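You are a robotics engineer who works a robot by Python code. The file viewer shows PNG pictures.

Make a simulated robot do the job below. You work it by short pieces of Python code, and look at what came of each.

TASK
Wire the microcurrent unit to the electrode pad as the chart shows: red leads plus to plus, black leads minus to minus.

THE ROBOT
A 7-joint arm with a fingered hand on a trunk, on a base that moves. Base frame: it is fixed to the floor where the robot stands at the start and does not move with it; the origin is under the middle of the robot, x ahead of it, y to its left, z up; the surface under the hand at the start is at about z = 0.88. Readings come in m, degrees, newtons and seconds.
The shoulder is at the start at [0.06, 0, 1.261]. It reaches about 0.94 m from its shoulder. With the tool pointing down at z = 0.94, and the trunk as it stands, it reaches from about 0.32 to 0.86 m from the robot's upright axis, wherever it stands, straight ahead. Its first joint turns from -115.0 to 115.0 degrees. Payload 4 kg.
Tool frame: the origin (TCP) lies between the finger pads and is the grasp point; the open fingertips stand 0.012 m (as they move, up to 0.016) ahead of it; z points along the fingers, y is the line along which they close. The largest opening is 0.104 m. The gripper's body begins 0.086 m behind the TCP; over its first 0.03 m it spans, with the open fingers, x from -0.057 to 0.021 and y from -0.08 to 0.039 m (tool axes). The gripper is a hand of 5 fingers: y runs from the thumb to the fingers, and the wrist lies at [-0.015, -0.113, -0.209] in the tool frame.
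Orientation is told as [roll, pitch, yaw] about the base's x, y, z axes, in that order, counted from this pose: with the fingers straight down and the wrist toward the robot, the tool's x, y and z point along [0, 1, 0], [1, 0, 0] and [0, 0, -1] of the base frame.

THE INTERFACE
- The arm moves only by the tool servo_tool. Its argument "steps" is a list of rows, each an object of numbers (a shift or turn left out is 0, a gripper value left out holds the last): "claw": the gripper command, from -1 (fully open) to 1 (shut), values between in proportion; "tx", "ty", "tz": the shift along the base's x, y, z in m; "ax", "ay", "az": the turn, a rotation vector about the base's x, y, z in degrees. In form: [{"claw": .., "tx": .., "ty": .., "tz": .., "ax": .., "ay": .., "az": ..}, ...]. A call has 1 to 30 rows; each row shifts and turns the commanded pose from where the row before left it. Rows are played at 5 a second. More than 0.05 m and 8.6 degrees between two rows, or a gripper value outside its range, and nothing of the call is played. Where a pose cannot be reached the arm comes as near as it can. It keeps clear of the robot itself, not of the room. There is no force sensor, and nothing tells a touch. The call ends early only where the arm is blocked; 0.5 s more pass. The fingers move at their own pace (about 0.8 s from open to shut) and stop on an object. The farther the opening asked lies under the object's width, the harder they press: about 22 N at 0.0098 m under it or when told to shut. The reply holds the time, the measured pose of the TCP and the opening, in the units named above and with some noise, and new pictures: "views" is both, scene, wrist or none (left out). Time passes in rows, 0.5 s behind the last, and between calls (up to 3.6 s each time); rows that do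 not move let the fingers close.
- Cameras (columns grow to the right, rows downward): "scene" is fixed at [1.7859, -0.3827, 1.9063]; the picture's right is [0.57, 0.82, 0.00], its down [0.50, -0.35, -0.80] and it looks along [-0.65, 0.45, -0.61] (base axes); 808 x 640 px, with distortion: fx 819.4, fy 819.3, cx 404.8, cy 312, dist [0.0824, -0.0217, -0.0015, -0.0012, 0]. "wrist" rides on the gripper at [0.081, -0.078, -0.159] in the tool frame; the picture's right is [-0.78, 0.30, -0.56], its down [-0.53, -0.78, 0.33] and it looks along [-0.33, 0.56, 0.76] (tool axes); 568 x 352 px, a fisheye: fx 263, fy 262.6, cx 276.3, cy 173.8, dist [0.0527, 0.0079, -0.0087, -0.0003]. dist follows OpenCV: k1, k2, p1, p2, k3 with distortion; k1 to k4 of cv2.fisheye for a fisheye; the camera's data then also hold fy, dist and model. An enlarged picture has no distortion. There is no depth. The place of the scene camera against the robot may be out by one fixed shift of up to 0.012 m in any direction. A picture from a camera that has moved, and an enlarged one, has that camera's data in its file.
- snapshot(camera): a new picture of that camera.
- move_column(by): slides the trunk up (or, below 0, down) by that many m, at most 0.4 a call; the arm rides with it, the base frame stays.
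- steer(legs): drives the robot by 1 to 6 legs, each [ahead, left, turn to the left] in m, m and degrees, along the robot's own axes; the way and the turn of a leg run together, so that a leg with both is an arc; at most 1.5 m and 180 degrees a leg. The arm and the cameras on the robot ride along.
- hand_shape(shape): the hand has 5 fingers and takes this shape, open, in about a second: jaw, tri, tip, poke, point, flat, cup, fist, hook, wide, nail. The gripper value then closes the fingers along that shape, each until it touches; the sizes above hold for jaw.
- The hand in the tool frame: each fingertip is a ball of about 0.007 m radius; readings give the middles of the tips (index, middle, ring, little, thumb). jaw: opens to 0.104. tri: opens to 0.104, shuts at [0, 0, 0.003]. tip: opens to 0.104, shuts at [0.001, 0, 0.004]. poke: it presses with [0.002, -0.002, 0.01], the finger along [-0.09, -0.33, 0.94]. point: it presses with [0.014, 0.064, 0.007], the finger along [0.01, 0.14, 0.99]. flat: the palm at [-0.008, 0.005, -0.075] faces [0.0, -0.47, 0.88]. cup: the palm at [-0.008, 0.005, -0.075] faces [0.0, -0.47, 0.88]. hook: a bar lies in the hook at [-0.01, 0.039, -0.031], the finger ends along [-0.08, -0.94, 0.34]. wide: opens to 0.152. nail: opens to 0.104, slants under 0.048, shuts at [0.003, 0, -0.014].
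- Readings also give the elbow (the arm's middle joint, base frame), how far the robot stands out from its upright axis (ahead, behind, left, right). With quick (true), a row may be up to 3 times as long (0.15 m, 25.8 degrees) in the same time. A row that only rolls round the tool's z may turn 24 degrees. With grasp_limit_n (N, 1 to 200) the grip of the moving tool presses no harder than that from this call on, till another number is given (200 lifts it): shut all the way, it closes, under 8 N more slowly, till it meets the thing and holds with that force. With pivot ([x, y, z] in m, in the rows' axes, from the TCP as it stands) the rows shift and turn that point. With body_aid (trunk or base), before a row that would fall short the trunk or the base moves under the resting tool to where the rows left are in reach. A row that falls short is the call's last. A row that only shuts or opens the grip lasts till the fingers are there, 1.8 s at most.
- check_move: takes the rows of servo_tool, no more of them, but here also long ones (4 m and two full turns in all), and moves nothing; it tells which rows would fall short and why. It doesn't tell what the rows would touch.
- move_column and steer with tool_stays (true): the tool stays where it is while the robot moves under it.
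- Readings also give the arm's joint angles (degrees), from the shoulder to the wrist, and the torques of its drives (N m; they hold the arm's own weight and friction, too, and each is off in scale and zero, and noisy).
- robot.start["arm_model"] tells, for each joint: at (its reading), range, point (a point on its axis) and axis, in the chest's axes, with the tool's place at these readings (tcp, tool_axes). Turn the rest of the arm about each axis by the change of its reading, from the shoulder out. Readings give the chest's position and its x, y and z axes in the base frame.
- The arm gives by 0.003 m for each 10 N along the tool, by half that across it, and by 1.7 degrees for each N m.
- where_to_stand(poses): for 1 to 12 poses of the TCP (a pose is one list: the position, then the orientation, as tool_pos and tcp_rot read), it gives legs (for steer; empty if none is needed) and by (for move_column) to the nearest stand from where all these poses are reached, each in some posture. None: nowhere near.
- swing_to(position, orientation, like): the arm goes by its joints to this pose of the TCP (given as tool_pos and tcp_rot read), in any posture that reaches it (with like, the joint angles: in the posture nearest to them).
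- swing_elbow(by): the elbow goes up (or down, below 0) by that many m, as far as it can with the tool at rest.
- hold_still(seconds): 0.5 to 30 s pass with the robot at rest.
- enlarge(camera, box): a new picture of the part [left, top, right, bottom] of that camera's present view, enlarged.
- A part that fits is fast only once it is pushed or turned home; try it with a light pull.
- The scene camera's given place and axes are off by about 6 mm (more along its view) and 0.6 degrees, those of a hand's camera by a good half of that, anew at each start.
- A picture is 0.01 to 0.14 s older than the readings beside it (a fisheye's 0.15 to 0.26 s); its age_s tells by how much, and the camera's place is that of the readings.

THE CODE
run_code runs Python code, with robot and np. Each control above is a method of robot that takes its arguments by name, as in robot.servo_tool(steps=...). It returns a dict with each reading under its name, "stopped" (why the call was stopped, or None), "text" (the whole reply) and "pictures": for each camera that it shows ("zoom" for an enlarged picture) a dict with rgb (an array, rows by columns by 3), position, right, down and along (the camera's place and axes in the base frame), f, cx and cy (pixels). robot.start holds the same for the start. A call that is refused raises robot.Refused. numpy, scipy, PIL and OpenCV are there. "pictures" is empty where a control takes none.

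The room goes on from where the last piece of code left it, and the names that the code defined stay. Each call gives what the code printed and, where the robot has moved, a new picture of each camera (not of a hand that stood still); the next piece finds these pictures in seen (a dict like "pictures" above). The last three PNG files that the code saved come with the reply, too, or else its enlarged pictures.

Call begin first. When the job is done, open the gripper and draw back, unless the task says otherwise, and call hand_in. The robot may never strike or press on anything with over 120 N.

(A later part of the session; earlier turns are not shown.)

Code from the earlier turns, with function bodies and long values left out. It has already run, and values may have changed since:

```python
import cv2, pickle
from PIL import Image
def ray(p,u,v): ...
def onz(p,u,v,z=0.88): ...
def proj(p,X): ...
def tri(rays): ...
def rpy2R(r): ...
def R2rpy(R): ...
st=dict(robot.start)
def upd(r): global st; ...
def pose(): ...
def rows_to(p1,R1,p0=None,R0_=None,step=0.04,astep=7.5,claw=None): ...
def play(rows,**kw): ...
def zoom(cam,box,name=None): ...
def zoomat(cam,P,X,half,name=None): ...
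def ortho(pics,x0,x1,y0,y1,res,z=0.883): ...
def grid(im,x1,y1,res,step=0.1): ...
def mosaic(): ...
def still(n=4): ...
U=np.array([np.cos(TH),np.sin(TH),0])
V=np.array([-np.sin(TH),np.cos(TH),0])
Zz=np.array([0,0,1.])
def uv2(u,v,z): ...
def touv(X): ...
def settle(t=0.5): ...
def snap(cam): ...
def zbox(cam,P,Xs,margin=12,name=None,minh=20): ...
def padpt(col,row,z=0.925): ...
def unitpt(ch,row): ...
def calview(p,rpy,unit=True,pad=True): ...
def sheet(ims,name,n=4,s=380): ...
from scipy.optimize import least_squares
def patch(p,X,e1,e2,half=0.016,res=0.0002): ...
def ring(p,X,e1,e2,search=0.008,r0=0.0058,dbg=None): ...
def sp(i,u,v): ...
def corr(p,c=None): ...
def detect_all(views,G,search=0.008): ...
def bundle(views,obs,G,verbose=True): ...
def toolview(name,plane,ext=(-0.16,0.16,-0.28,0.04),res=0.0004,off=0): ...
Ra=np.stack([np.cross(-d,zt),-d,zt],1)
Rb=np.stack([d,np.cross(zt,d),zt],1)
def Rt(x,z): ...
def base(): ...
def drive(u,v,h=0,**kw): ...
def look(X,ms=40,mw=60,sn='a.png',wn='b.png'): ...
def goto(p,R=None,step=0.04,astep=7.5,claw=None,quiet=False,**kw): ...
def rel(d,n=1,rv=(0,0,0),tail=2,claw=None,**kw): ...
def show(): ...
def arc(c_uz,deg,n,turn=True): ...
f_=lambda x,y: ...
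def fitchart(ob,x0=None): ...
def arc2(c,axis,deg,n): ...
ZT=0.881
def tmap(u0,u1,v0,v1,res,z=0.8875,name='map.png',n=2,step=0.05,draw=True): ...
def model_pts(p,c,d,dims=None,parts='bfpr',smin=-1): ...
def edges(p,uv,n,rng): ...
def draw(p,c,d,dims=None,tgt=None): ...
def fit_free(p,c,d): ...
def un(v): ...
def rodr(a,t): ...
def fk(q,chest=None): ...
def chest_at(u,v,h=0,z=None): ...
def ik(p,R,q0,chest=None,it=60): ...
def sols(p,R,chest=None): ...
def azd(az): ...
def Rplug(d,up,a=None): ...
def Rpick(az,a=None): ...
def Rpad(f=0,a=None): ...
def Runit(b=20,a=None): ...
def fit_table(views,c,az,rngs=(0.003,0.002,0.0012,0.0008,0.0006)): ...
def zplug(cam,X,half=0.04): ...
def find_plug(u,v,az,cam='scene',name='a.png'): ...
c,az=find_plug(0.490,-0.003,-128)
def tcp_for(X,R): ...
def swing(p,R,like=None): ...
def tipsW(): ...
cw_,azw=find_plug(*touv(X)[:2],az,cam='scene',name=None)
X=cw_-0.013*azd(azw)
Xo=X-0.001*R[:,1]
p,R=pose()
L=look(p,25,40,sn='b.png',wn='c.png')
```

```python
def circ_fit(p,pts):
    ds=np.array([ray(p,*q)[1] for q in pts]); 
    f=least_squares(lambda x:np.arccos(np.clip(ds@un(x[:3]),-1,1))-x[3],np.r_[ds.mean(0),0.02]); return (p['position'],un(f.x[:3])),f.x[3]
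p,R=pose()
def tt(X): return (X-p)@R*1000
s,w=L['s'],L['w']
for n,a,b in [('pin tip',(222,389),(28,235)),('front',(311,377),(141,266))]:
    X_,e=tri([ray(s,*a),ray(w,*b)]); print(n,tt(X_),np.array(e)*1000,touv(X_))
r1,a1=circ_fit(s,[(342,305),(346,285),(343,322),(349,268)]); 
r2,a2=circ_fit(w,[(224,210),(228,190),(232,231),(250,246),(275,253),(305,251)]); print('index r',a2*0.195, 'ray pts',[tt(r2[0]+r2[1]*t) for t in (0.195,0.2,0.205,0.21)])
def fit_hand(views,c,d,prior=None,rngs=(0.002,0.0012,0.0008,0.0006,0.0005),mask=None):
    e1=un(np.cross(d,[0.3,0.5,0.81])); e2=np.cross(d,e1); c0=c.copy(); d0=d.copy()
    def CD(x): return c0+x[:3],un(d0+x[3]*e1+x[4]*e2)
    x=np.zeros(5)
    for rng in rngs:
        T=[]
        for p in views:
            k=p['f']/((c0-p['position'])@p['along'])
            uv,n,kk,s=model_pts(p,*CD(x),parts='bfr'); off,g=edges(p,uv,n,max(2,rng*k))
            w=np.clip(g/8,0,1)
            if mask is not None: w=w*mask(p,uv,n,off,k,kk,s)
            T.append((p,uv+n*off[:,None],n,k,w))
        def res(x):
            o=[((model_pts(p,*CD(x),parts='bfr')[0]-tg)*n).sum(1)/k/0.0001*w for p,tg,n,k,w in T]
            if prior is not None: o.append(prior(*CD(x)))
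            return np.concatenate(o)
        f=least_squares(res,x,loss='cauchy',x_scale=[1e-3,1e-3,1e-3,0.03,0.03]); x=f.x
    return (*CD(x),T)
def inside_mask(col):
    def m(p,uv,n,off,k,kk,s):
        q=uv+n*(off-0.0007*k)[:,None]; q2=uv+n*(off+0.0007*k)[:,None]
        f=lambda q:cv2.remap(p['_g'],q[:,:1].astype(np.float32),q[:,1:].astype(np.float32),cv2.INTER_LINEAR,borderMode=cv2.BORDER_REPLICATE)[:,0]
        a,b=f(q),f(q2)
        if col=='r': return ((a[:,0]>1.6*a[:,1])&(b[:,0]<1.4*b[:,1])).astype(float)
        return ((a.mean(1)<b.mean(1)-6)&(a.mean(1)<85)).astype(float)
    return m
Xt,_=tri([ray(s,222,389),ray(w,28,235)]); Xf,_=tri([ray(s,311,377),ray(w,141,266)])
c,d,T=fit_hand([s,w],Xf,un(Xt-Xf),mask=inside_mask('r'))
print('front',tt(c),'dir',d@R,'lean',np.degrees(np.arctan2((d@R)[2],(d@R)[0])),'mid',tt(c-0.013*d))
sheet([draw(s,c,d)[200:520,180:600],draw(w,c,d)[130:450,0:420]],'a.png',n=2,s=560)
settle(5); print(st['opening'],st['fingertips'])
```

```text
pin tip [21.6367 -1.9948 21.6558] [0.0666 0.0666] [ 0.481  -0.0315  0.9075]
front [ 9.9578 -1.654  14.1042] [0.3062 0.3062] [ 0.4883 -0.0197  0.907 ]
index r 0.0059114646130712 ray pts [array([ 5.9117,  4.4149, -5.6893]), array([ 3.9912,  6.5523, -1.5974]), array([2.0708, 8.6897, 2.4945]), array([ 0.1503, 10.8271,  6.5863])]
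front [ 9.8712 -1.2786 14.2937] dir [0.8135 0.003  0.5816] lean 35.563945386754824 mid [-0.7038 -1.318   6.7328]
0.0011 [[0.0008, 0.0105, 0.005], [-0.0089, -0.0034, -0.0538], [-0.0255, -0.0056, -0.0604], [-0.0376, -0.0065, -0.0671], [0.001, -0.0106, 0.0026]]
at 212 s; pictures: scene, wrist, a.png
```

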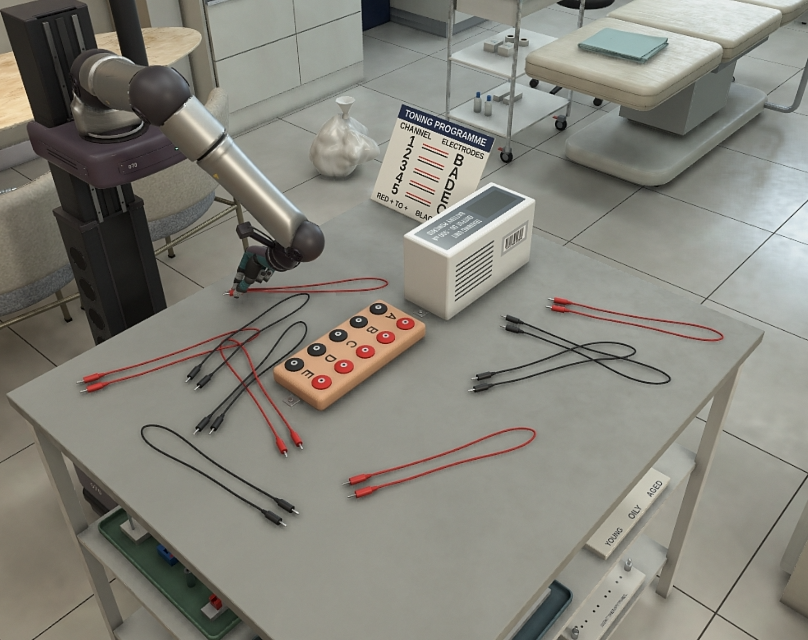

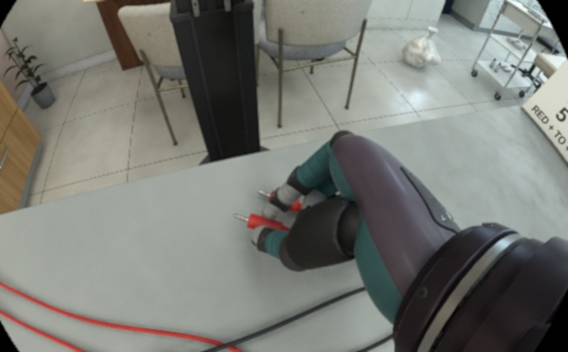

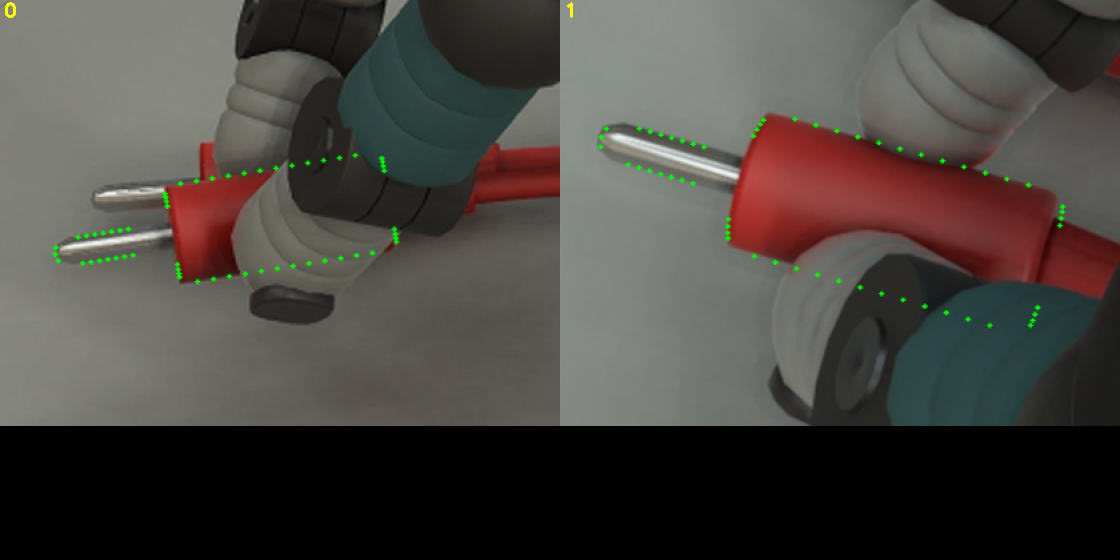

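```python
def inhand(c,d,col,name=None,scene=True):
    p,R=pose(); X=c-0.006*d
    views=[zplug('wrist',X,0.035)]+([zplug('scene',X,0.035)] if scene else [])
    c,d,T=fit_hand(views,c,d,mask=inside_mask(col))
    mid=(c-0.013*d-p)@R*1000; dt=d@R
    print('front',((c-p)@R*1000).round(1),'mid',mid.round(1),'lean %.1f side %.1f'%(np.degrees(np.arctan2(dt[2],dt[0])),np.degrees(np.arcsin(dt[1]))),'n',[int((t[4]>0.3).sum()) for t in T],'tips',st['fingertips'][0],st['fingertips'][4],'open',st['opening'])
    if name: sheet([draw(v,c,d) for v in views],name,n=2,s=480)
    return c,d
rel(-0.014*Zz,4); c=c-0.014*Zz
c,d=inhand(c,d,'r')
for F in (8,11,14):
    play([{'claw':1.0},{},{}],grasp_limit_n=F); print(F); c,d=inhand(c,d,'r'); settle(6); c,d=inhand(c,d,'r',name='a.png')
    if st['fingertips'][0][1]-st['fingertips'][4][1]<0.017: break
```

```text
front [ 9.3 -0.9 15.4] mid [-2.  -0.4  9. ] lean 29.9 side -2.0 n [24, 19] tips [0.0008, 0.0105, 0.005] [0.001, -0.0106, 0.0026] open 0.0011
8
front [ 9.2 -0.8 15.6] mid [-2.  -0.4  9.1] lean 30.4 side -1.8 n [25, 19] tips [0.0011, 0.0104, 0.0056] [0.001, -0.0106, 0.0026] open 0.0012
front [ 9.3 -0.9 15.5] mid [-2.  -0.4  9. ] lean 30.0 side -2.0 n [24, 19] tips [0.0011, 0.0104, 0.0056] [0.001, -0.0106, 0.0026] open 0.0012
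11
front [ 9.2 -1.3 15.1] mid [-2.  -0.9  8.6] lean 30.1 side -1.8 n [24, 19] tips [0.0011, 0.0104, 0.0056] [0.001, -0.0106, 0.0026] open 0.003
front [ 9.3 -1.5 15. ] mid [-2.  -1.   8.5] lean 29.7 side -2.0 n [24, 19] tips [0.0011, 0.0104, 0.0056] [0.001, -0.0106, 0.0026] open 0.003
14
front [ 9.4 -1.6 14.8] mid [-1.9 -1.1  8.4] lean 29.4 side -2.1 n [22, 18] tips [0.0004, 0.0095, 0.005] [0.001, -0.0106, 0.0026] open 0.004
front [ 9.3 -1.2 15.2] mid [-2.  -0.9  8.8] lean 29.6 side -1.3 n [22, 19] tips [0.0014, 0.0102, 0.0045] [0.001, -0.0106, 0.0026] open 0.0028
at 233 s; pictures: scene, wrist, a.png
```

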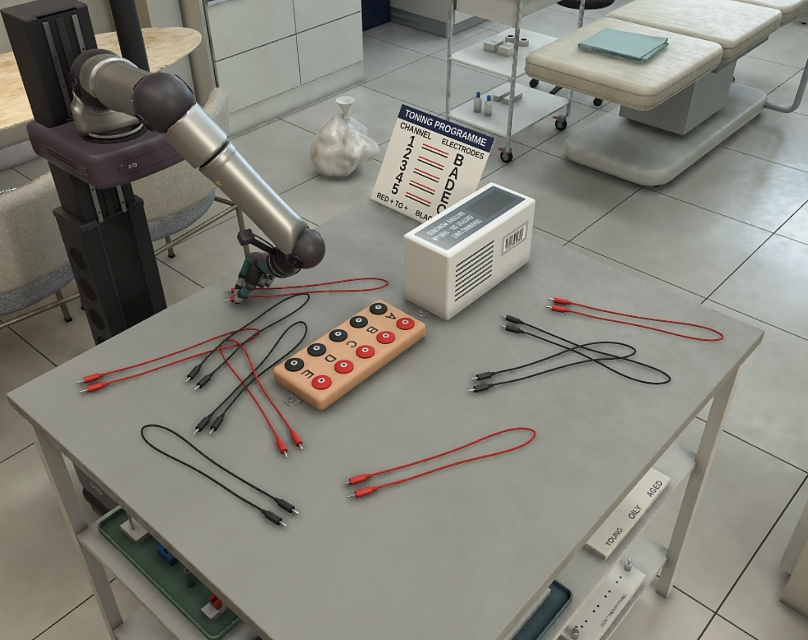

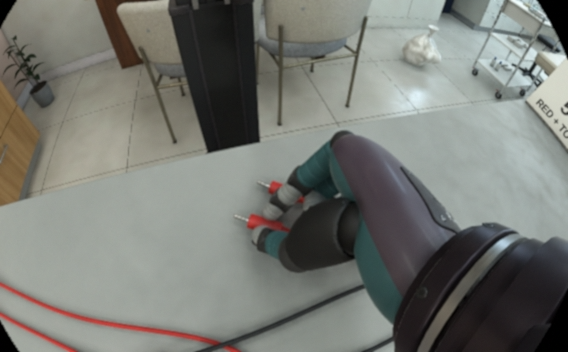

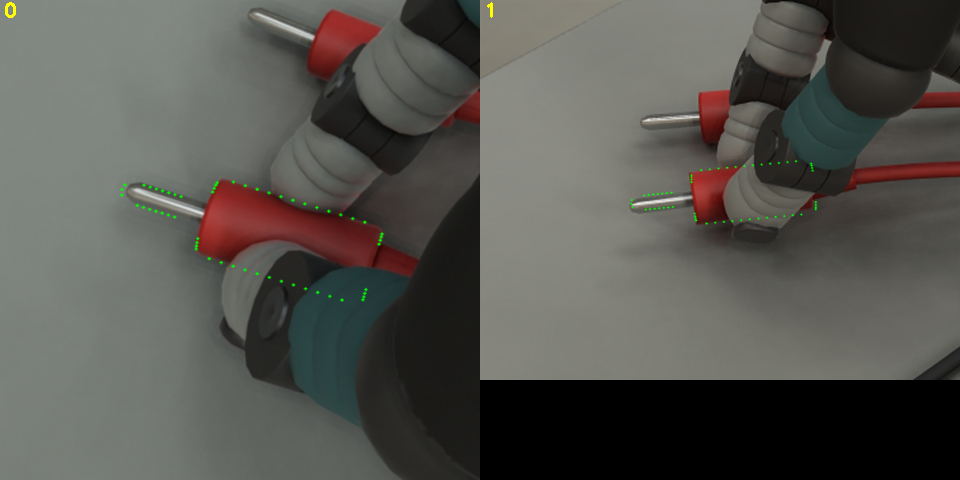

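```python
def wz(name=None):
    z=zoom('wrist',[222,186,302,266],name); z['cam']='wrist'; z['tp']=np.array(st['tool_pos']); z['tr']=np.array(st['tcp_rot']); return z
ims=[wz()['rgb']]
for F in (18,25):
    play([{'claw':1.0},{},{}],grasp_limit_n=F); ims.append(wz()['rgb']); print(F,st['opening'],st['fingertips'][0],st['fingertips'][4]); settle(8); ims.append(wz()['rgb']); print(F,st['opening'],st['fingertips'][0],st['fingertips'][4])
    if st['fingertips'][0][1]-st['fingertips'][4][1]<0.017: break
sheet(ims,'a.png',n=3,s=400)
print(st['text'][:1500])
```

```text
18 0.0031 [0.001, 0.0093, 0.0052] [0.001, -0.0106, 0.0026]
18 0.0031 [0.001, 0.0093, 0.0052] [0.001, -0.0106, 0.0026]
25 0.0031 [0.0019, 0.0106, 0.0051] [0.0004, -0.0105, 0.003]
25 0.0028 [0.0019, 0.0106, 0.0051] [0.0023, -0.0099, 0.0032]
time: 250.7
tool_pos: [0.4846, 0.1107, 0.8992]
tcp_rot: [35.0, 0.4, 160.1]
opening: 0.0028
shape: tip
fingertips: [[0.0019, 0.0106, 0.0051], [-0.0069, -0.0019, -0.0578], [-0.0247, -0.0039, -0.0649], [-0.0371, -0.0062, -0.0706], [0.0023, -0.0099, 0.0032]]
joint angles: [13.7, 78.0, 28.4, 74.8, -25.9, 84.4, -112.5]
joint torques: [-0.38, -21.26, 2.76, -1.81, 0.36, 1.33, -0.01]
elbow: [0.4842, 0.0394, 1.332]
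trunk travel left (down, up): [-0.842, 0.148]
robot x, y, heading: [0.0774, 0.021, 13.7]
stands out: [0.642, 0.276, 0.276, 0.276]
chest position: [0.0835, 0.0222, 1.2623]
chest axes: [[0.9715, 0.2371, -0.002], [-0.2371, 0.9715, -0.0005], [0.0018, 0.0009, 1.0]]
at 251 s; pictures: scene, wrist, a.png
```

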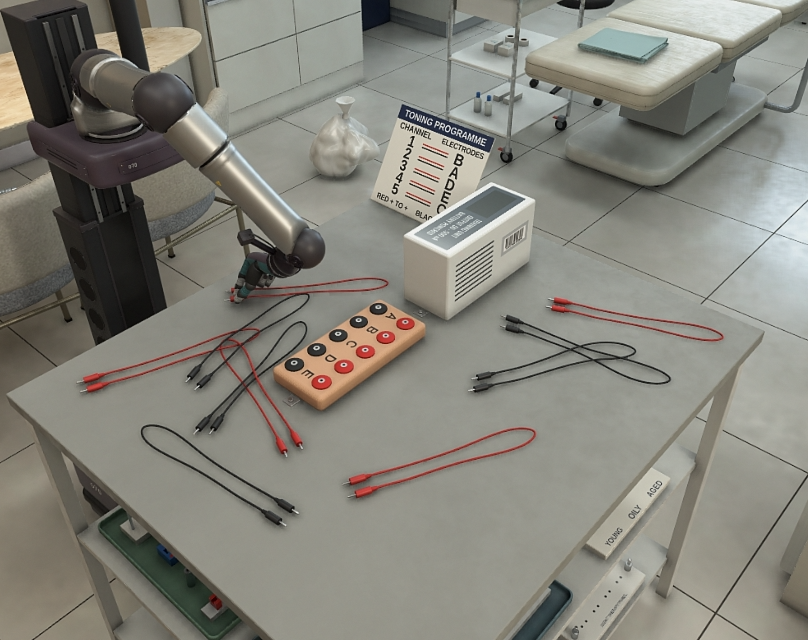

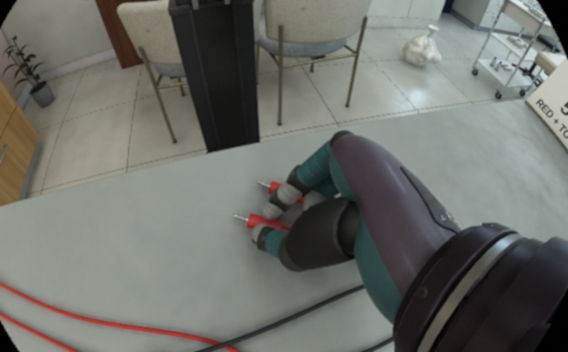

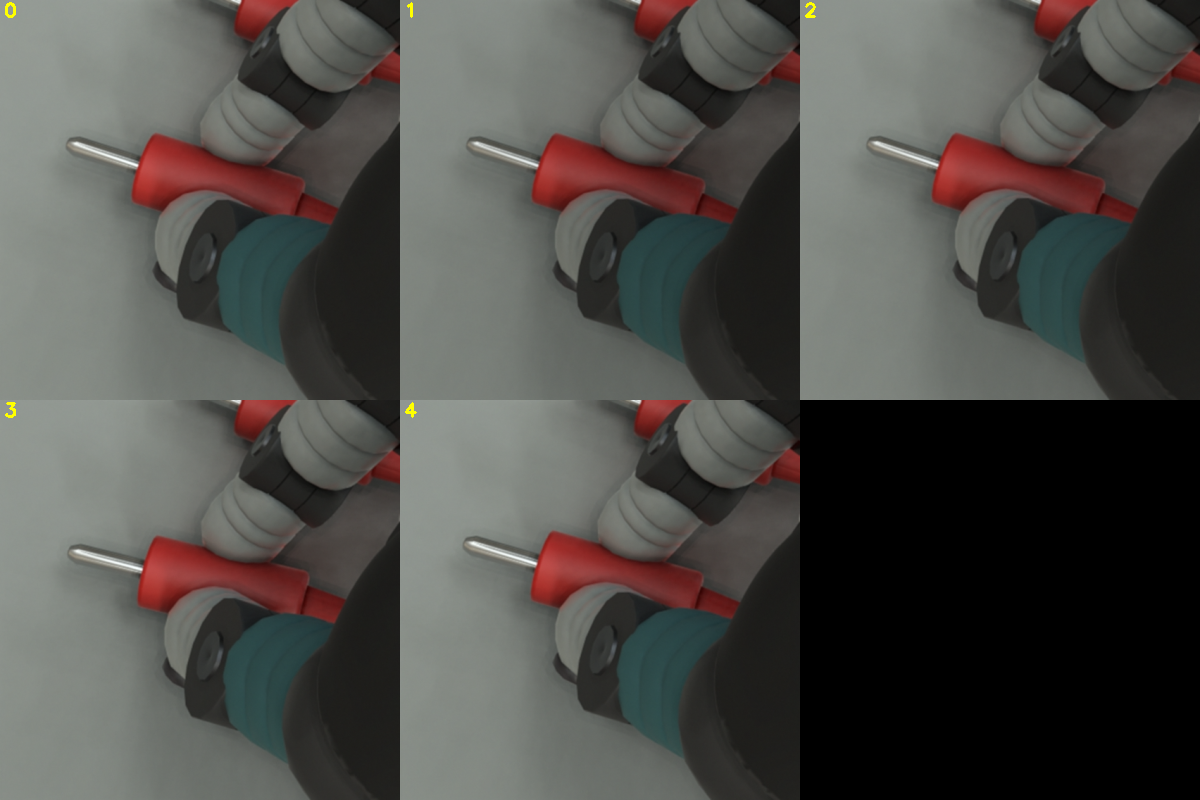

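```python
play([{'claw':1.0},{}],grasp_limit_n=14)
def path_rows(way,step=0.025,astep=6,start=None):
    p0,R0_=pose() if start is None else start; rows=[]
    for p1,R1 in way:
        if R1 is None: R1=R0_
        rows+=rows_to(p1,R1,p0,R0_,step=step,astep=astep); p0,R0_=np.array(p1),R1
    return rows
def check(way):
    rows=path_rows(way,step=10,astep=60)
    t=robot.check_move(steps=rows)['text']; ok=t.startswith('every')
    if not ok: print('CHECK:',t.split('fingertips at')[0][:700])
    return ok
def run(way,step=0.025,astep=6,chk=True,**kw):
    if chk and not check(way): return False
    r=play(path_rows(way,step,astep)+[{},{},{}],**kw); show(); return not r.get('stopped')
def column(z):
    by=z-st['chest position'][2]; by=min(by,st['trunk travel left (down, up)'][1]-0.002)
    if abs(by)>0.01: upd(robot.move_column(by=float(by),tool_stays=True)); settle()
def Rroll(az,b,a=None): return Rplug(azd(az),np.cos(np.radians(b))*Zz+np.sin(np.radians(b))*azd(az+90),a)
ims=[wz()['rgb']]
run([(uv2(0.50,0.0,1.05),Rpick(-123))]); ims.append(wz()['rgb'])
column(1.40)
run([(uv2(0.53,0.05,1.25),Rpick(-190)),(uv2(0.55,0.08,1.42),Rpick(-260))]); ims.append(wz()['rgb'])
sheet(ims,'a.png',n=3,s=300)
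```

```text
t 253.9 uvz [0.4978 0.0005 1.0481] rot [34.8, 0.0, 160.5] open 0.0029 q [16.7, 59.3, 33.7, 83.2, -19.6, 95.1, -111.5]
t 262.5 uvz [0.5487 0.0806 1.4203] rot [35.2, 0.3, 23.2] open 0.0026 q [53.1, 2.9, 41.1, 115.6, 56.2, 48.8, -43.8]
at 263 s; pictures: scene, wrist, a.png
```

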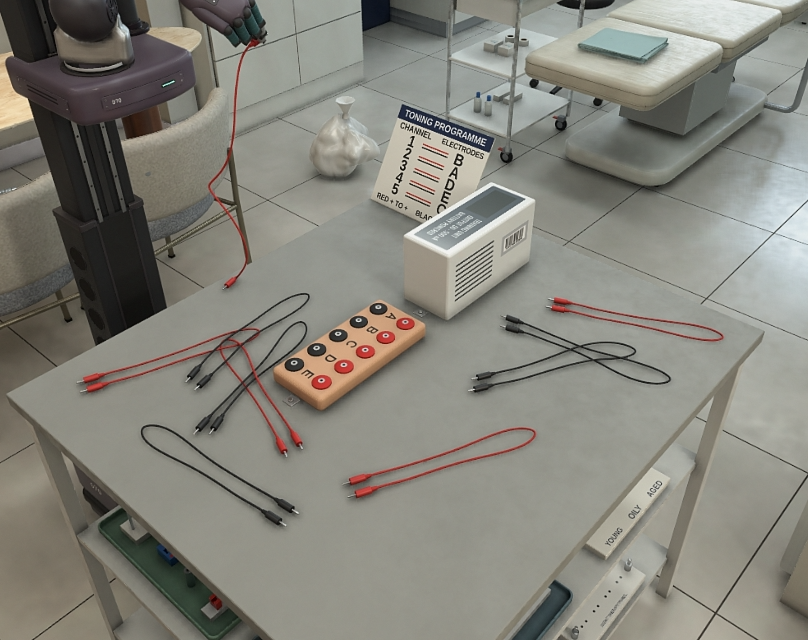

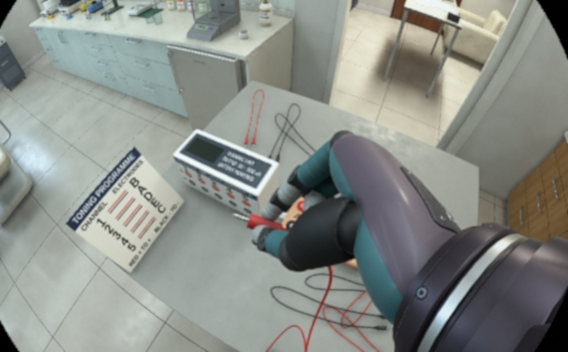

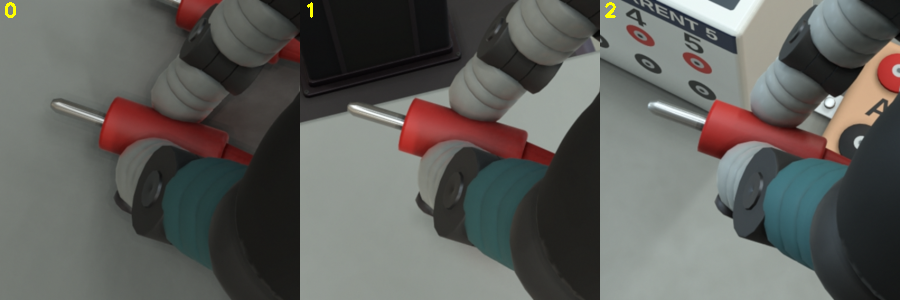

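```python
run([(uv2(0.60,0.06,1.62),Rroll(95,30))]); settle(2)
s1=snap('scene')
run([(uv2(0.80,0.06,1.64),Rroll(90,50)),(uv2(0.95,0.06,1.62),Rroll(90,62))],step=0.015); settle(3)
Image.fromarray(s1['rgb']).save('a.png')
```

```text
t 269.2 uvz [0.5988 0.0603 1.6228] rot [34.8, -30.2, 18.8] open 0.0 q [57.5, -9.8, 34.6, 104.3, 81.5, 56.7, -56.8]
t 277.8 uvz [0.9514 0.0616 1.6206] rot [34.3, -62.1, 13.8] open 0.0 q [22.8, 53.1, 40.7, 46.7, 93.0, 26.4, -106.6]
at 281 s; pictures: scene, wrist, a.png
```

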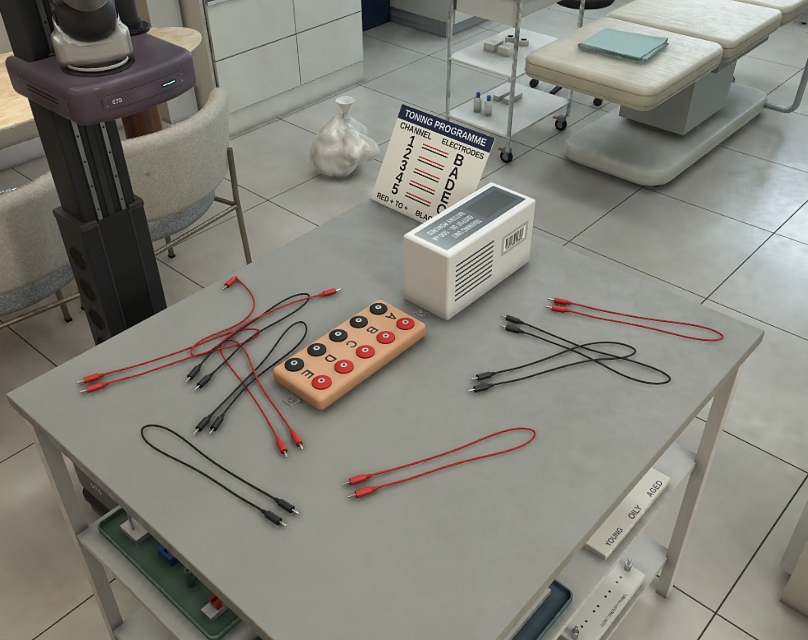

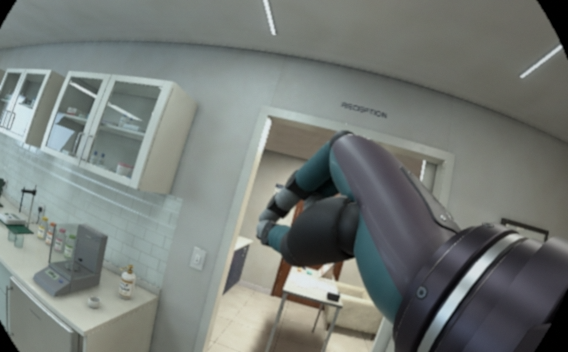

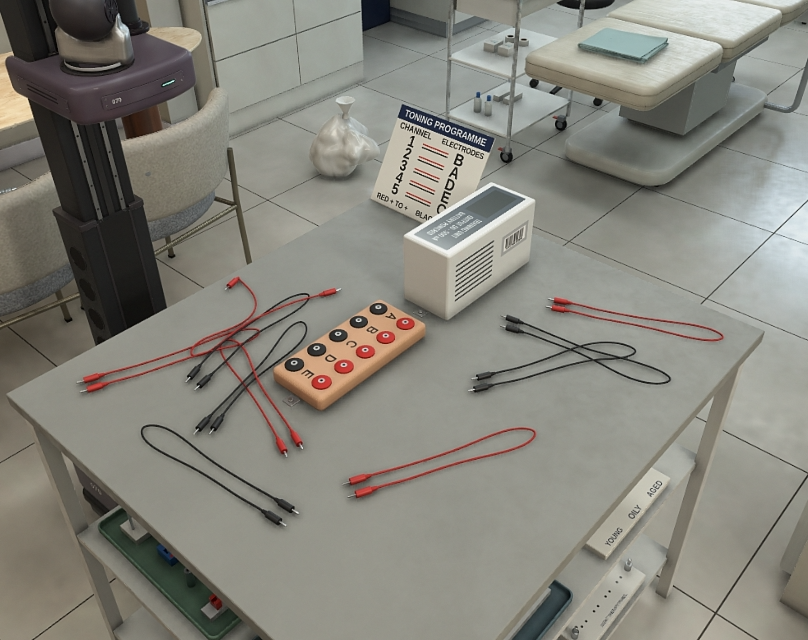

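```python
play([{'claw':0.5},{}],grasp_limit_n=200)
run([(uv2(0.65,-0.05,1.3),rpy2R([0,0,30]))],step=0.04)
column(1.27)
r=upd(robot.hand_shape(shape='nail'))
run([(uv2(0.66,-0.11,1.15),Rb)],step=0.04)
play([{'claw':0.75},{},{}]); settle(); print(st['opening'],st['fingertips'])
toolview('a.png','y',ext=(-0.06,0.06,-0.09,0.02),res=0.00016)
run([(uv2(0.66,-0.11,1.15),Ra)],step=0.04); settle()
toolview('b.png','x',ext=(-0.08,0.04,-0.09,0.02),res=0.00016)
```

```text
t 289.6 uvz [ 0.6499 -0.046   1.3002] rot [0.1, -0.1, 30.0] open 0.0263 q [19.7, 22.6, 7.1, 105.2, 39.1, 24.4, -62.1]
t 296.1 uvz [ 0.6592 -0.1103  1.15  ] rot [-32.1, 0.0, 68.3] open 0.0989 q [45.6, 28.4, 28.8, 109.9, 65.8, 19.0, -148.6]
0.0127 [[0.0028, 0.0141, -0.0131], [-0.009, -0.0035, -0.0471], [-0.025, -0.0066, -0.0548], [-0.0354, -0.0077, -0.0616], [0.0032, -0.0143, -0.0158]]
t 306.7 uvz [ 0.6576 -0.1113  1.1498] rot [-0.1, -31.8, -21.2] open 0.0127 q [-57.4, 68.2, -77.2, 122.9, 164.8, 23.8, -96.7]
at 307 s; pictures: scene, wrist, a.png, b.png
```

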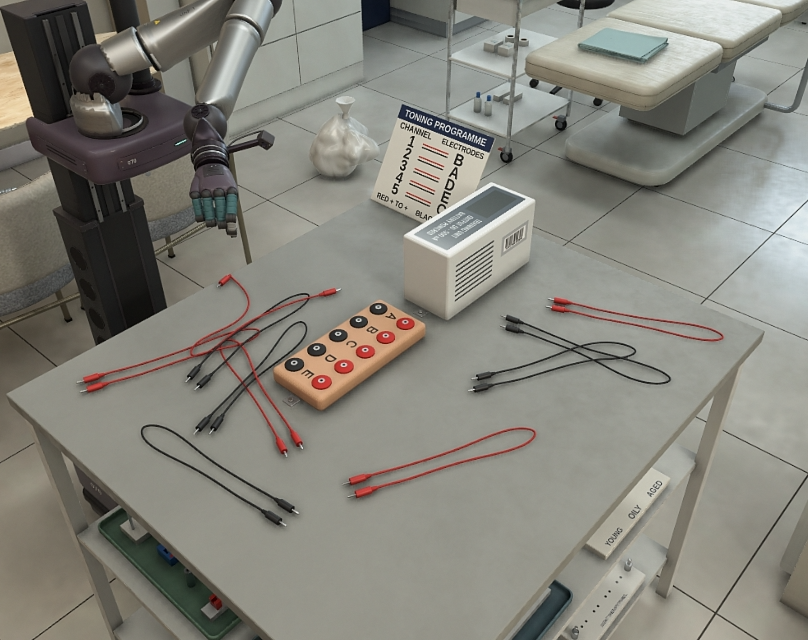

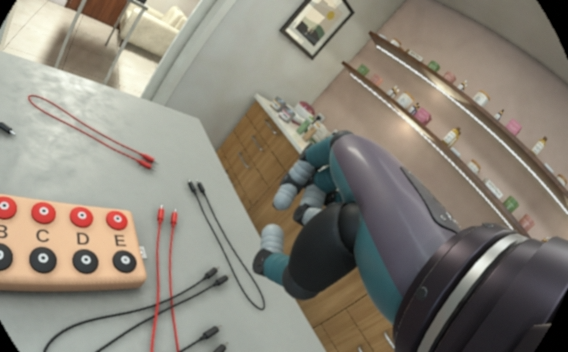

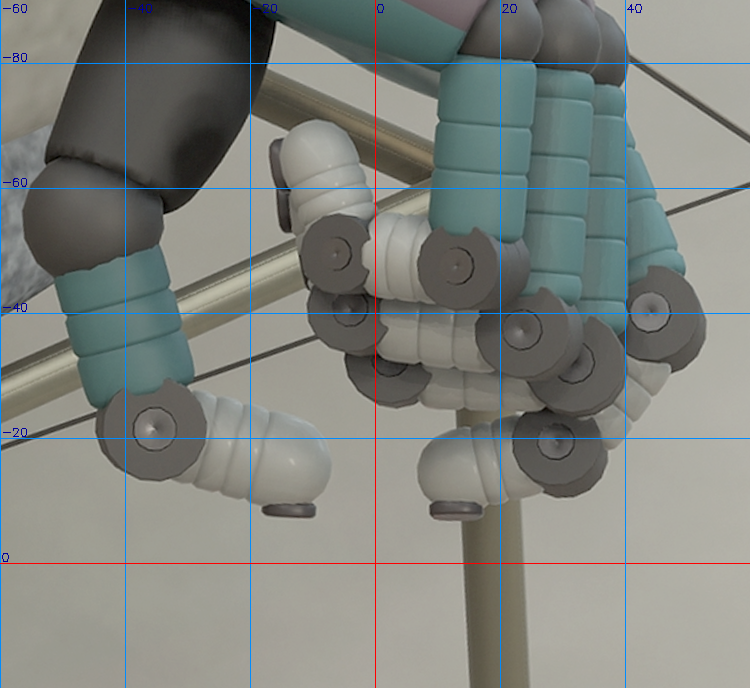

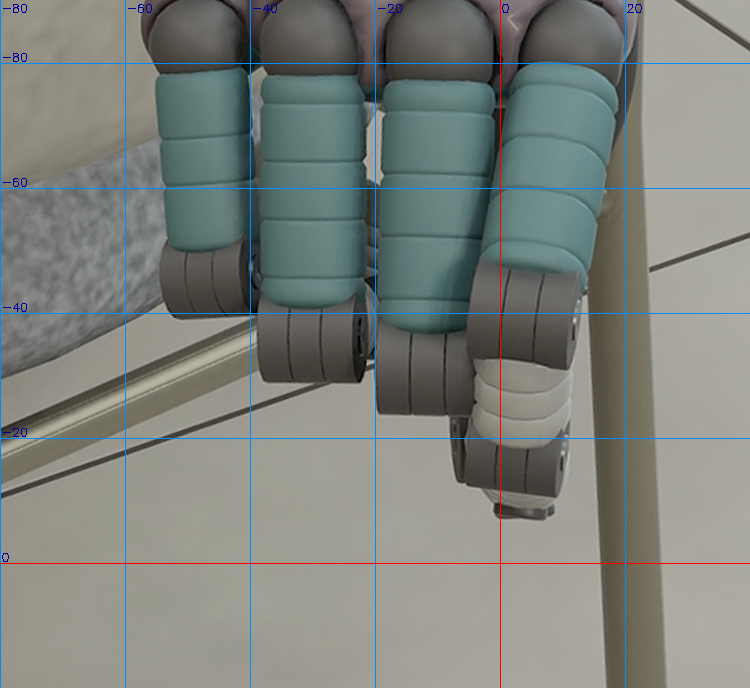

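```python
R=Rpick(90,0); ss=sols(uv2(0.55,0.1,1.2),R); print([(np.round(q),round(m),round(e,2)) for q,m,e in ss])
swing(uv2(0.52,0.05,1.2),R,like=ss[0][0])
tmap(0.39,0.92,-0.40,0.25,0.0007,n=2);
```

```text
[(array([-29.,   4., -13., 123., -26.,  19.,  38.]), 22, np.float64(1.62)), (array([  59.,   20.,   84.,  123.,  114.,  -35., -110.]), 29, np.float64(1.6)), (array([ -89.,   44.,  -97.,  123., -107.,  -41.,  136.]), 23, np.float64(1.52)), (array([-72.,   8., -60., 123.,  -8.,  18.,  21.]), 26, np.float64(1.62)), (array([ -2.,   4.,  14., 123., -32.,  20.,  43.]), 22, np.float64(1.62))]
t 316.2 uvz [0.5214 0.0495 1.2011] rot [0.0, 0.3, 13.4] open 0.0127 q [-29.3, -2.6, -22.1, 129.3, -17.8, 17.5, 22.5]
at 316 s; pictures: scene, wrist, map.png
```

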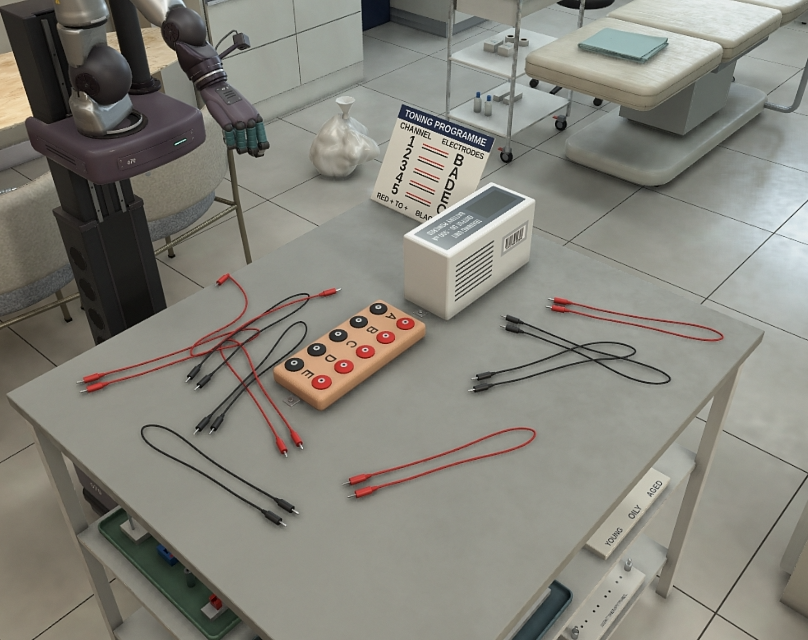

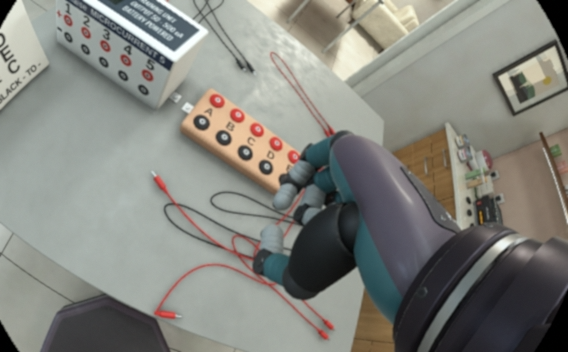

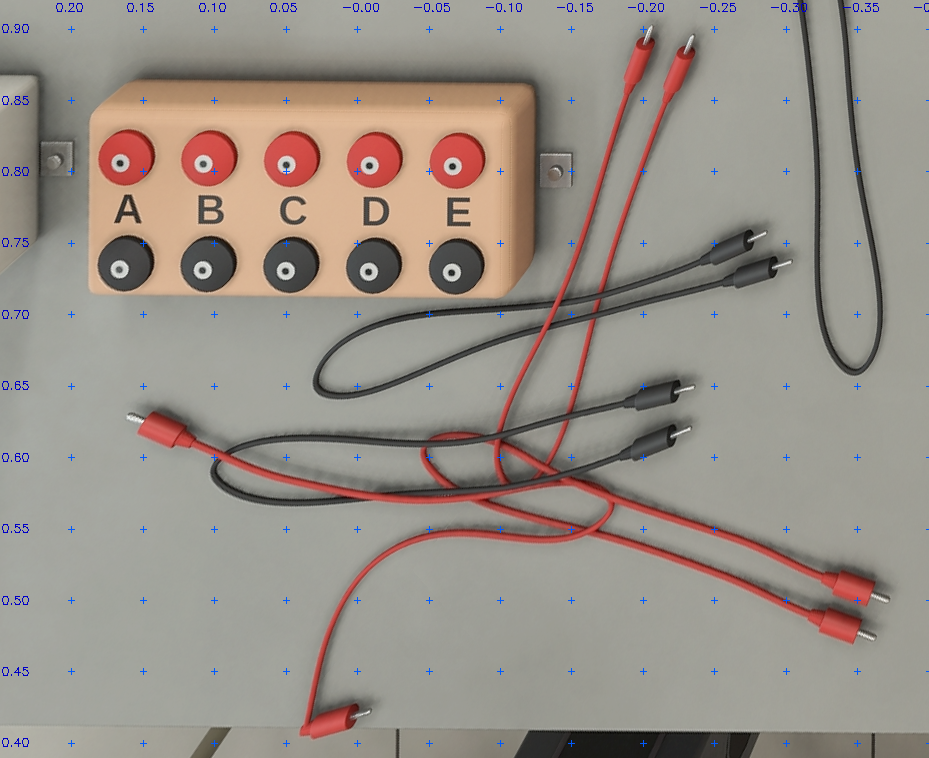

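```python
c,az=find_plug(0.62,0.137,72,name=None)
GN=np.array([0.003,0,-0.0135])
R=Rpick(az,0); X=c-0.013*azd(az)
play([{'claw':0.58}],grasp_limit_n=200)
goto(X-R@GN+0.04*Zz,R); goto(X-R@GN+0.015*Zz,R,step=0.01); t0=np.array(st['joint torques']); print(st['opening'],st['fingertips'][0],st['fingertips'][4])
rel(-0.011*Zz,3,tail=3)
for i in range(5):
    rel(-0.0012*Zz,1,tail=3); dt=np.array(st['joint torques'])-t0; print(touv(st['tool_pos']),dt.round(2))
    if dt[1]>2.5: break
ims=[wz()['rgb']]
play([{'claw':1.0},{},{}],grasp_limit_n=5); print(st['opening'],st['fingertips'][0],st['fingertips'][4]); ims.append(wz()['rgb'])
rel(0.024*Zz,3); print(st['opening'],st['fingertips'][0],st['fingertips'][4]); ims.append(wz()['rgb'])
sheet(ims,'a.png',n=3,s=400)
z=zplug('scene',X+0.02*Zz,0.04); Image.fromarray(z['rgb']).save('b.png')
```

```text
scene plug mid [0.6194 0.1368 0.887 ] az 66.7 err mm 0.09 score 9.9
t 324.9 uvz [0.6159 0.1341 0.9157] rot [-0.2, 0.0, -9.6] open 0.0213 q [-56.4, 67.6, -39.0, 106.1, -20.4, -4.6, 88.3]
t 326.1 uvz [0.619  0.1341 0.8878] rot [0.2, -0.2, -10.0] open 0.0213 q [-56.3, 72.8, -38.9, 103.5, -17.7, -6.2, 89.4]
0.0213 [0.0022, 0.0179, -0.0128] [0.0032, -0.0191, -0.0149]
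[0.619  0.1325 0.8749] [-0.06 -0.87  0.03 -0.02  0.02  0.05  0.  ]
[0.621  0.1326 0.8731] [-0.18  0.05 -0.09  0.1   0.01  0.02  0.01]
[0.6196 0.1324 0.8733] [-0.63  0.66  1.31  0.02 -0.08 -0.18 -0.01]
[0.6201 0.1324 0.8731] [-0.33  2.4   1.99  0.93 -0.23  0.2  -0.07]
[0.6198 0.1339 0.8716] [-0.7   2.43  2.89  0.15 -0.29 -0.16 -0.08]
0.0112 [0.0042, 0.0111, -0.0145] [0.0035, -0.014, -0.0155]
0.0075 [0.0032, 0.0103, -0.0134] [0.003, -0.0125, -0.0146]
at 335 s; pictures: scene, wrist, a.png, b.png
```

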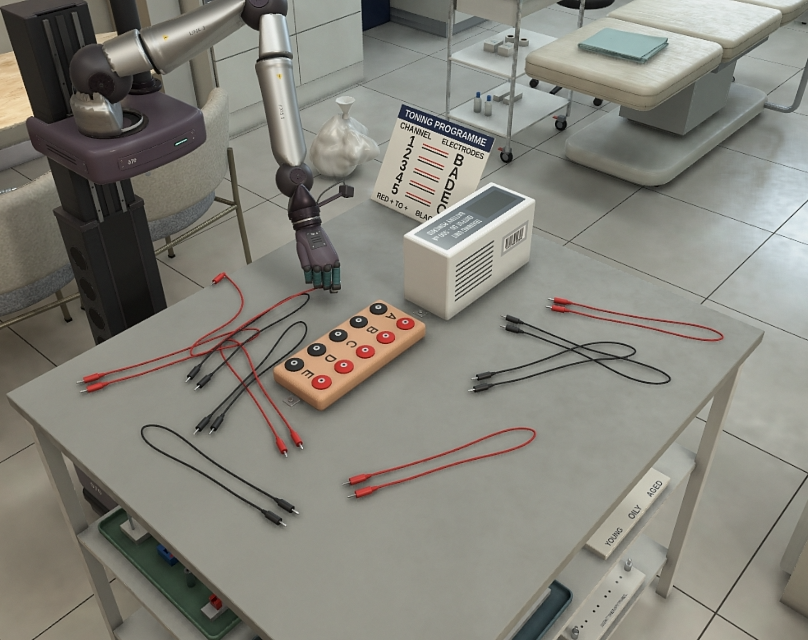

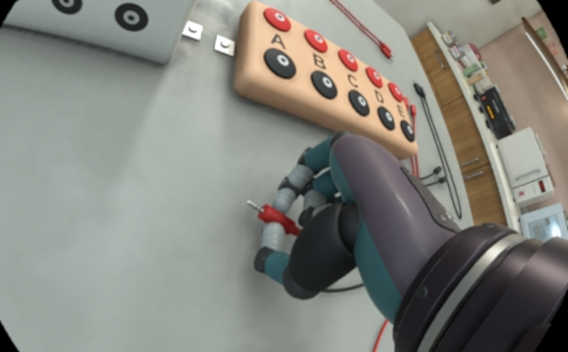

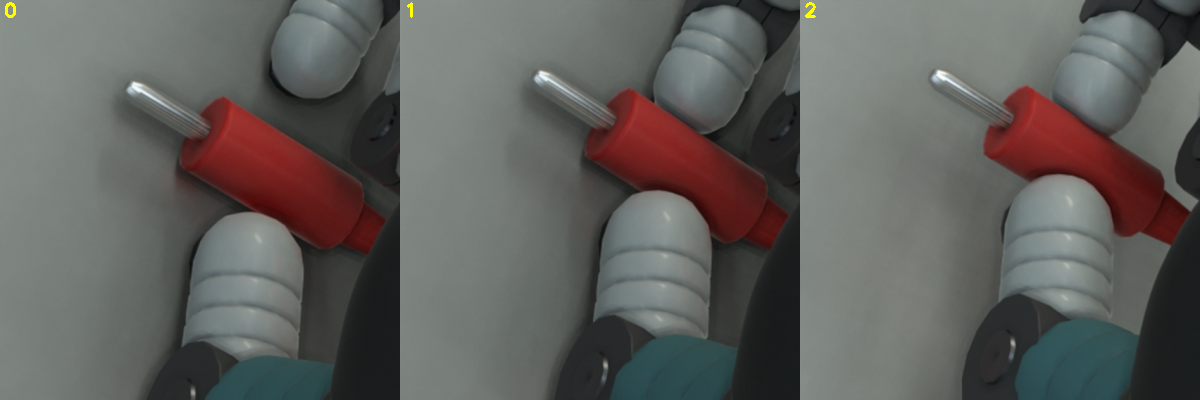

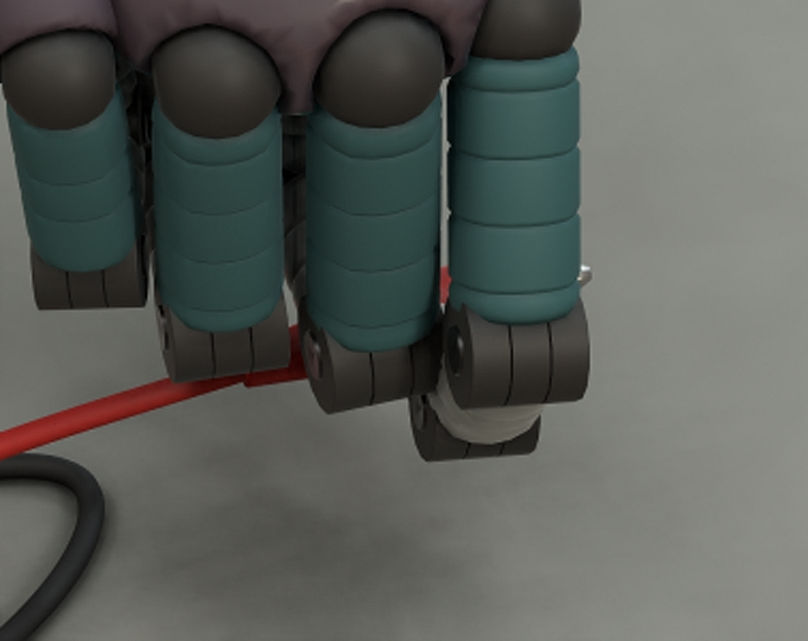

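```python
def gap(): return st['fingertips'][0][1]-st['fingertips'][4][1]
def held(): return gap()>0.016
play([{'claw':1.0},{}],grasp_limit_n=8)
ims=[wz()['rgb']]
for way in ([(uv2(0.64,0.10,1.05),Rpick(80,0))],[(uv2(0.70,0.05,1.25),Rroll(90,10,0))],[(uv2(0.76,0.03,1.42),Rroll(90,25,0))]):
    ok=run(way,step=0.02); print(round(gap(),4),st['opening']); ims.append(wz()['rgb'])
    if not (ok and held()): break
sheet(ims,'a.png',n=4,s=300)
```

```text
t 340.9 uvz [0.6389 0.1003 1.0482] rot [-0.3, -0.1, 3.7] open 0.0066 q [-39.5, 40.2, -30.2, 111.6, -37.7, -0.9, 69.1]
0.0217 0.0066
t 343.8 uvz [0.7013 0.0488 1.2496] rot [0.3, -10.1, 13.5] open 0.0066 q [10.0, 17.4, 16.8, 101.9, -28.9, 15.8, 28.9]
0.0217 0.0066
t 346.5 uvz [0.7593 0.03   1.4199] rot [0.0, -25.0, 13.6] open 0.0066 q [17.7, 13.3, 23.1, 85.7, -19.7, 20.6, 16.3]
0.0217 0.0066
at 347 s; pictures: scene, wrist, a.png
```

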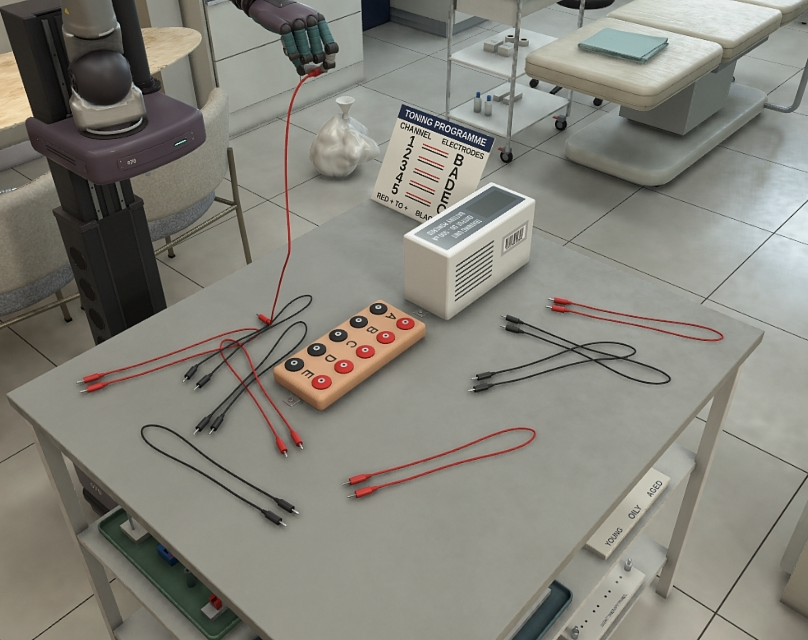

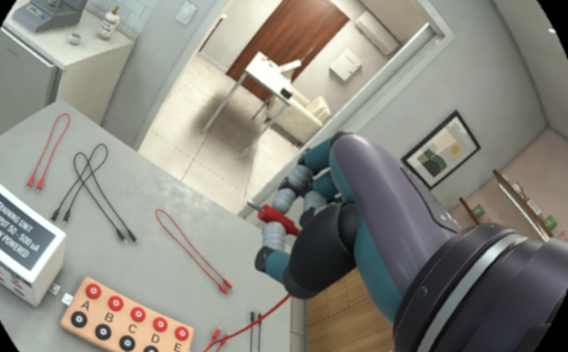

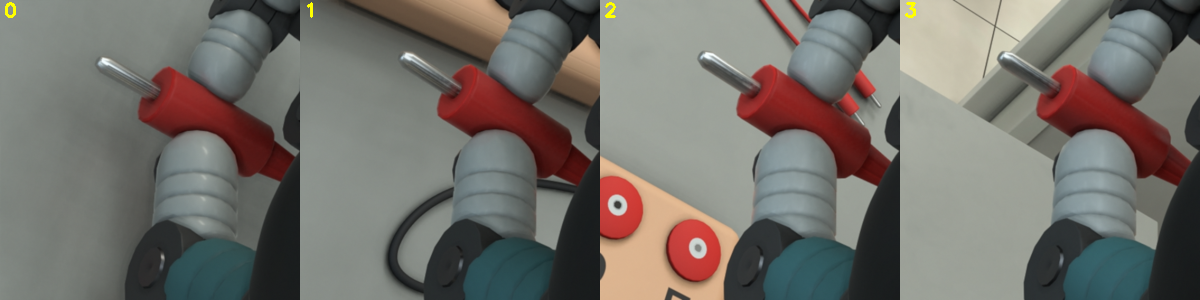

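```python
column(1.40)
for way in ([(uv2(0.72,0.03,1.52),Rroll(90,30,0))],[(uv2(0.74,0.03,1.62),Rroll(90,40,0))]):
    ok=run(way,step=0.015); print(round(gap(),4),st['opening'])
    if not (ok and held()): break
settle(1); s1=snap('scene'); Image.fromarray(s1['rgb'][:400,150:500]).save('b.png')
if ok and held(): run([(uv2(0.95,0.06,1.62),Rroll(90,62,0))],step=0.012); settle(2); print(gap())
```

```text
t 355.8 uvz [0.7193 0.0296 1.5186] rot [0.1, -29.9, 13.6] open 0.0065 q [11.5, 6.4, 14.2, 101.1, -28.7, 6.4, 28.3]
0.0217 0.0065
t 358.1 uvz [0.7396 0.0301 1.6198] rot [0.0, -40.0, 13.2] open 0.0065 q [10.0, 4.3, 12.8, 92.6, -29.5, 6.8, 29.3]
0.0217 0.0065
t 364.3 uvz [0.9519 0.0614 1.6207] rot [-0.6, -62.0, 14.3] open 0.0062 q [-30.1, 49.2, -56.1, 59.1, -15.6, -18.6, 55.4]
0.0217
at 366 s; pictures: scene, wrist, b.png
```

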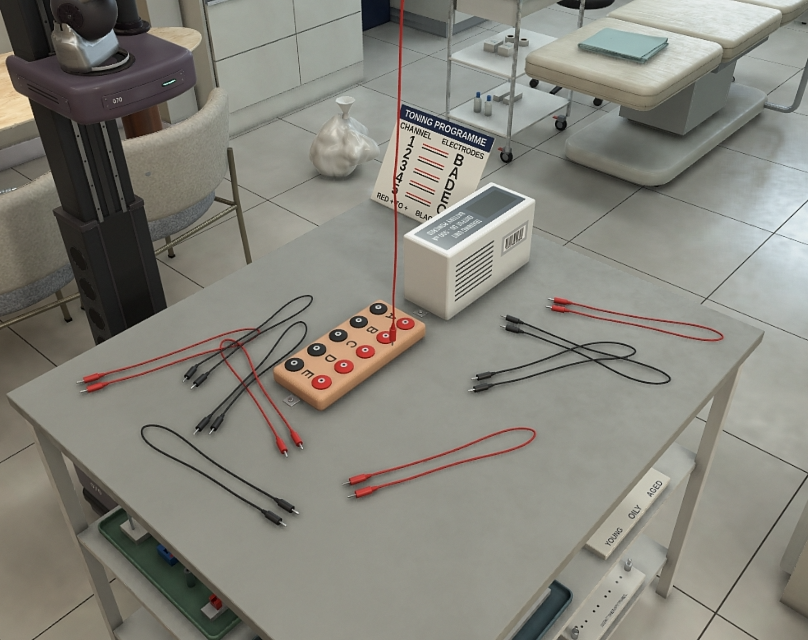

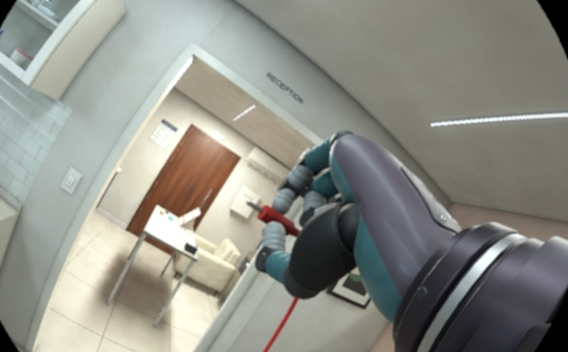

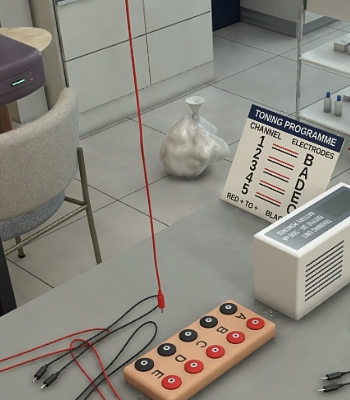

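```python
s=snap('scene'); s['cam']='scene'; sc=corr(s)
o,dr=ray(sc,391,347); p,R=pose(); X,e=tri([(o,dr),(p-0.03*V-0.013*U,-Zz)]); print(touv(X),e)
Lh=p[2]-X[2]; print('hang',Lh)
z0=ZT+Lh
way=[(uv2(0.975,0.10,z0+0.01),Rroll(90,62,0)),(uv2(0.975,0.07,z0-0.04),None),(uv2(0.975,-0.17,z0-0.29),Rroll(90,45,0)),(uv2(0.93,-0.19,z0-0.35),Rroll(90,35,0))]
ok=run(way,step=0.012); print(gap())
```

```text
[0.9256 0.019  0.9812] [np.float64(0.01803973408855681), np.float64(0.018039734088556737)]
hang 0.6396168029894701
t 381.6 uvz [ 0.9273 -0.1886  1.172 ] rot [0.1, -34.8, 13.3] open 0.0063 q [-3.0, 85.2, -54.6, 56.3, -24.7, -42.6, 71.4]
0.0217
at 382 s; pictures: scene, wrist
```

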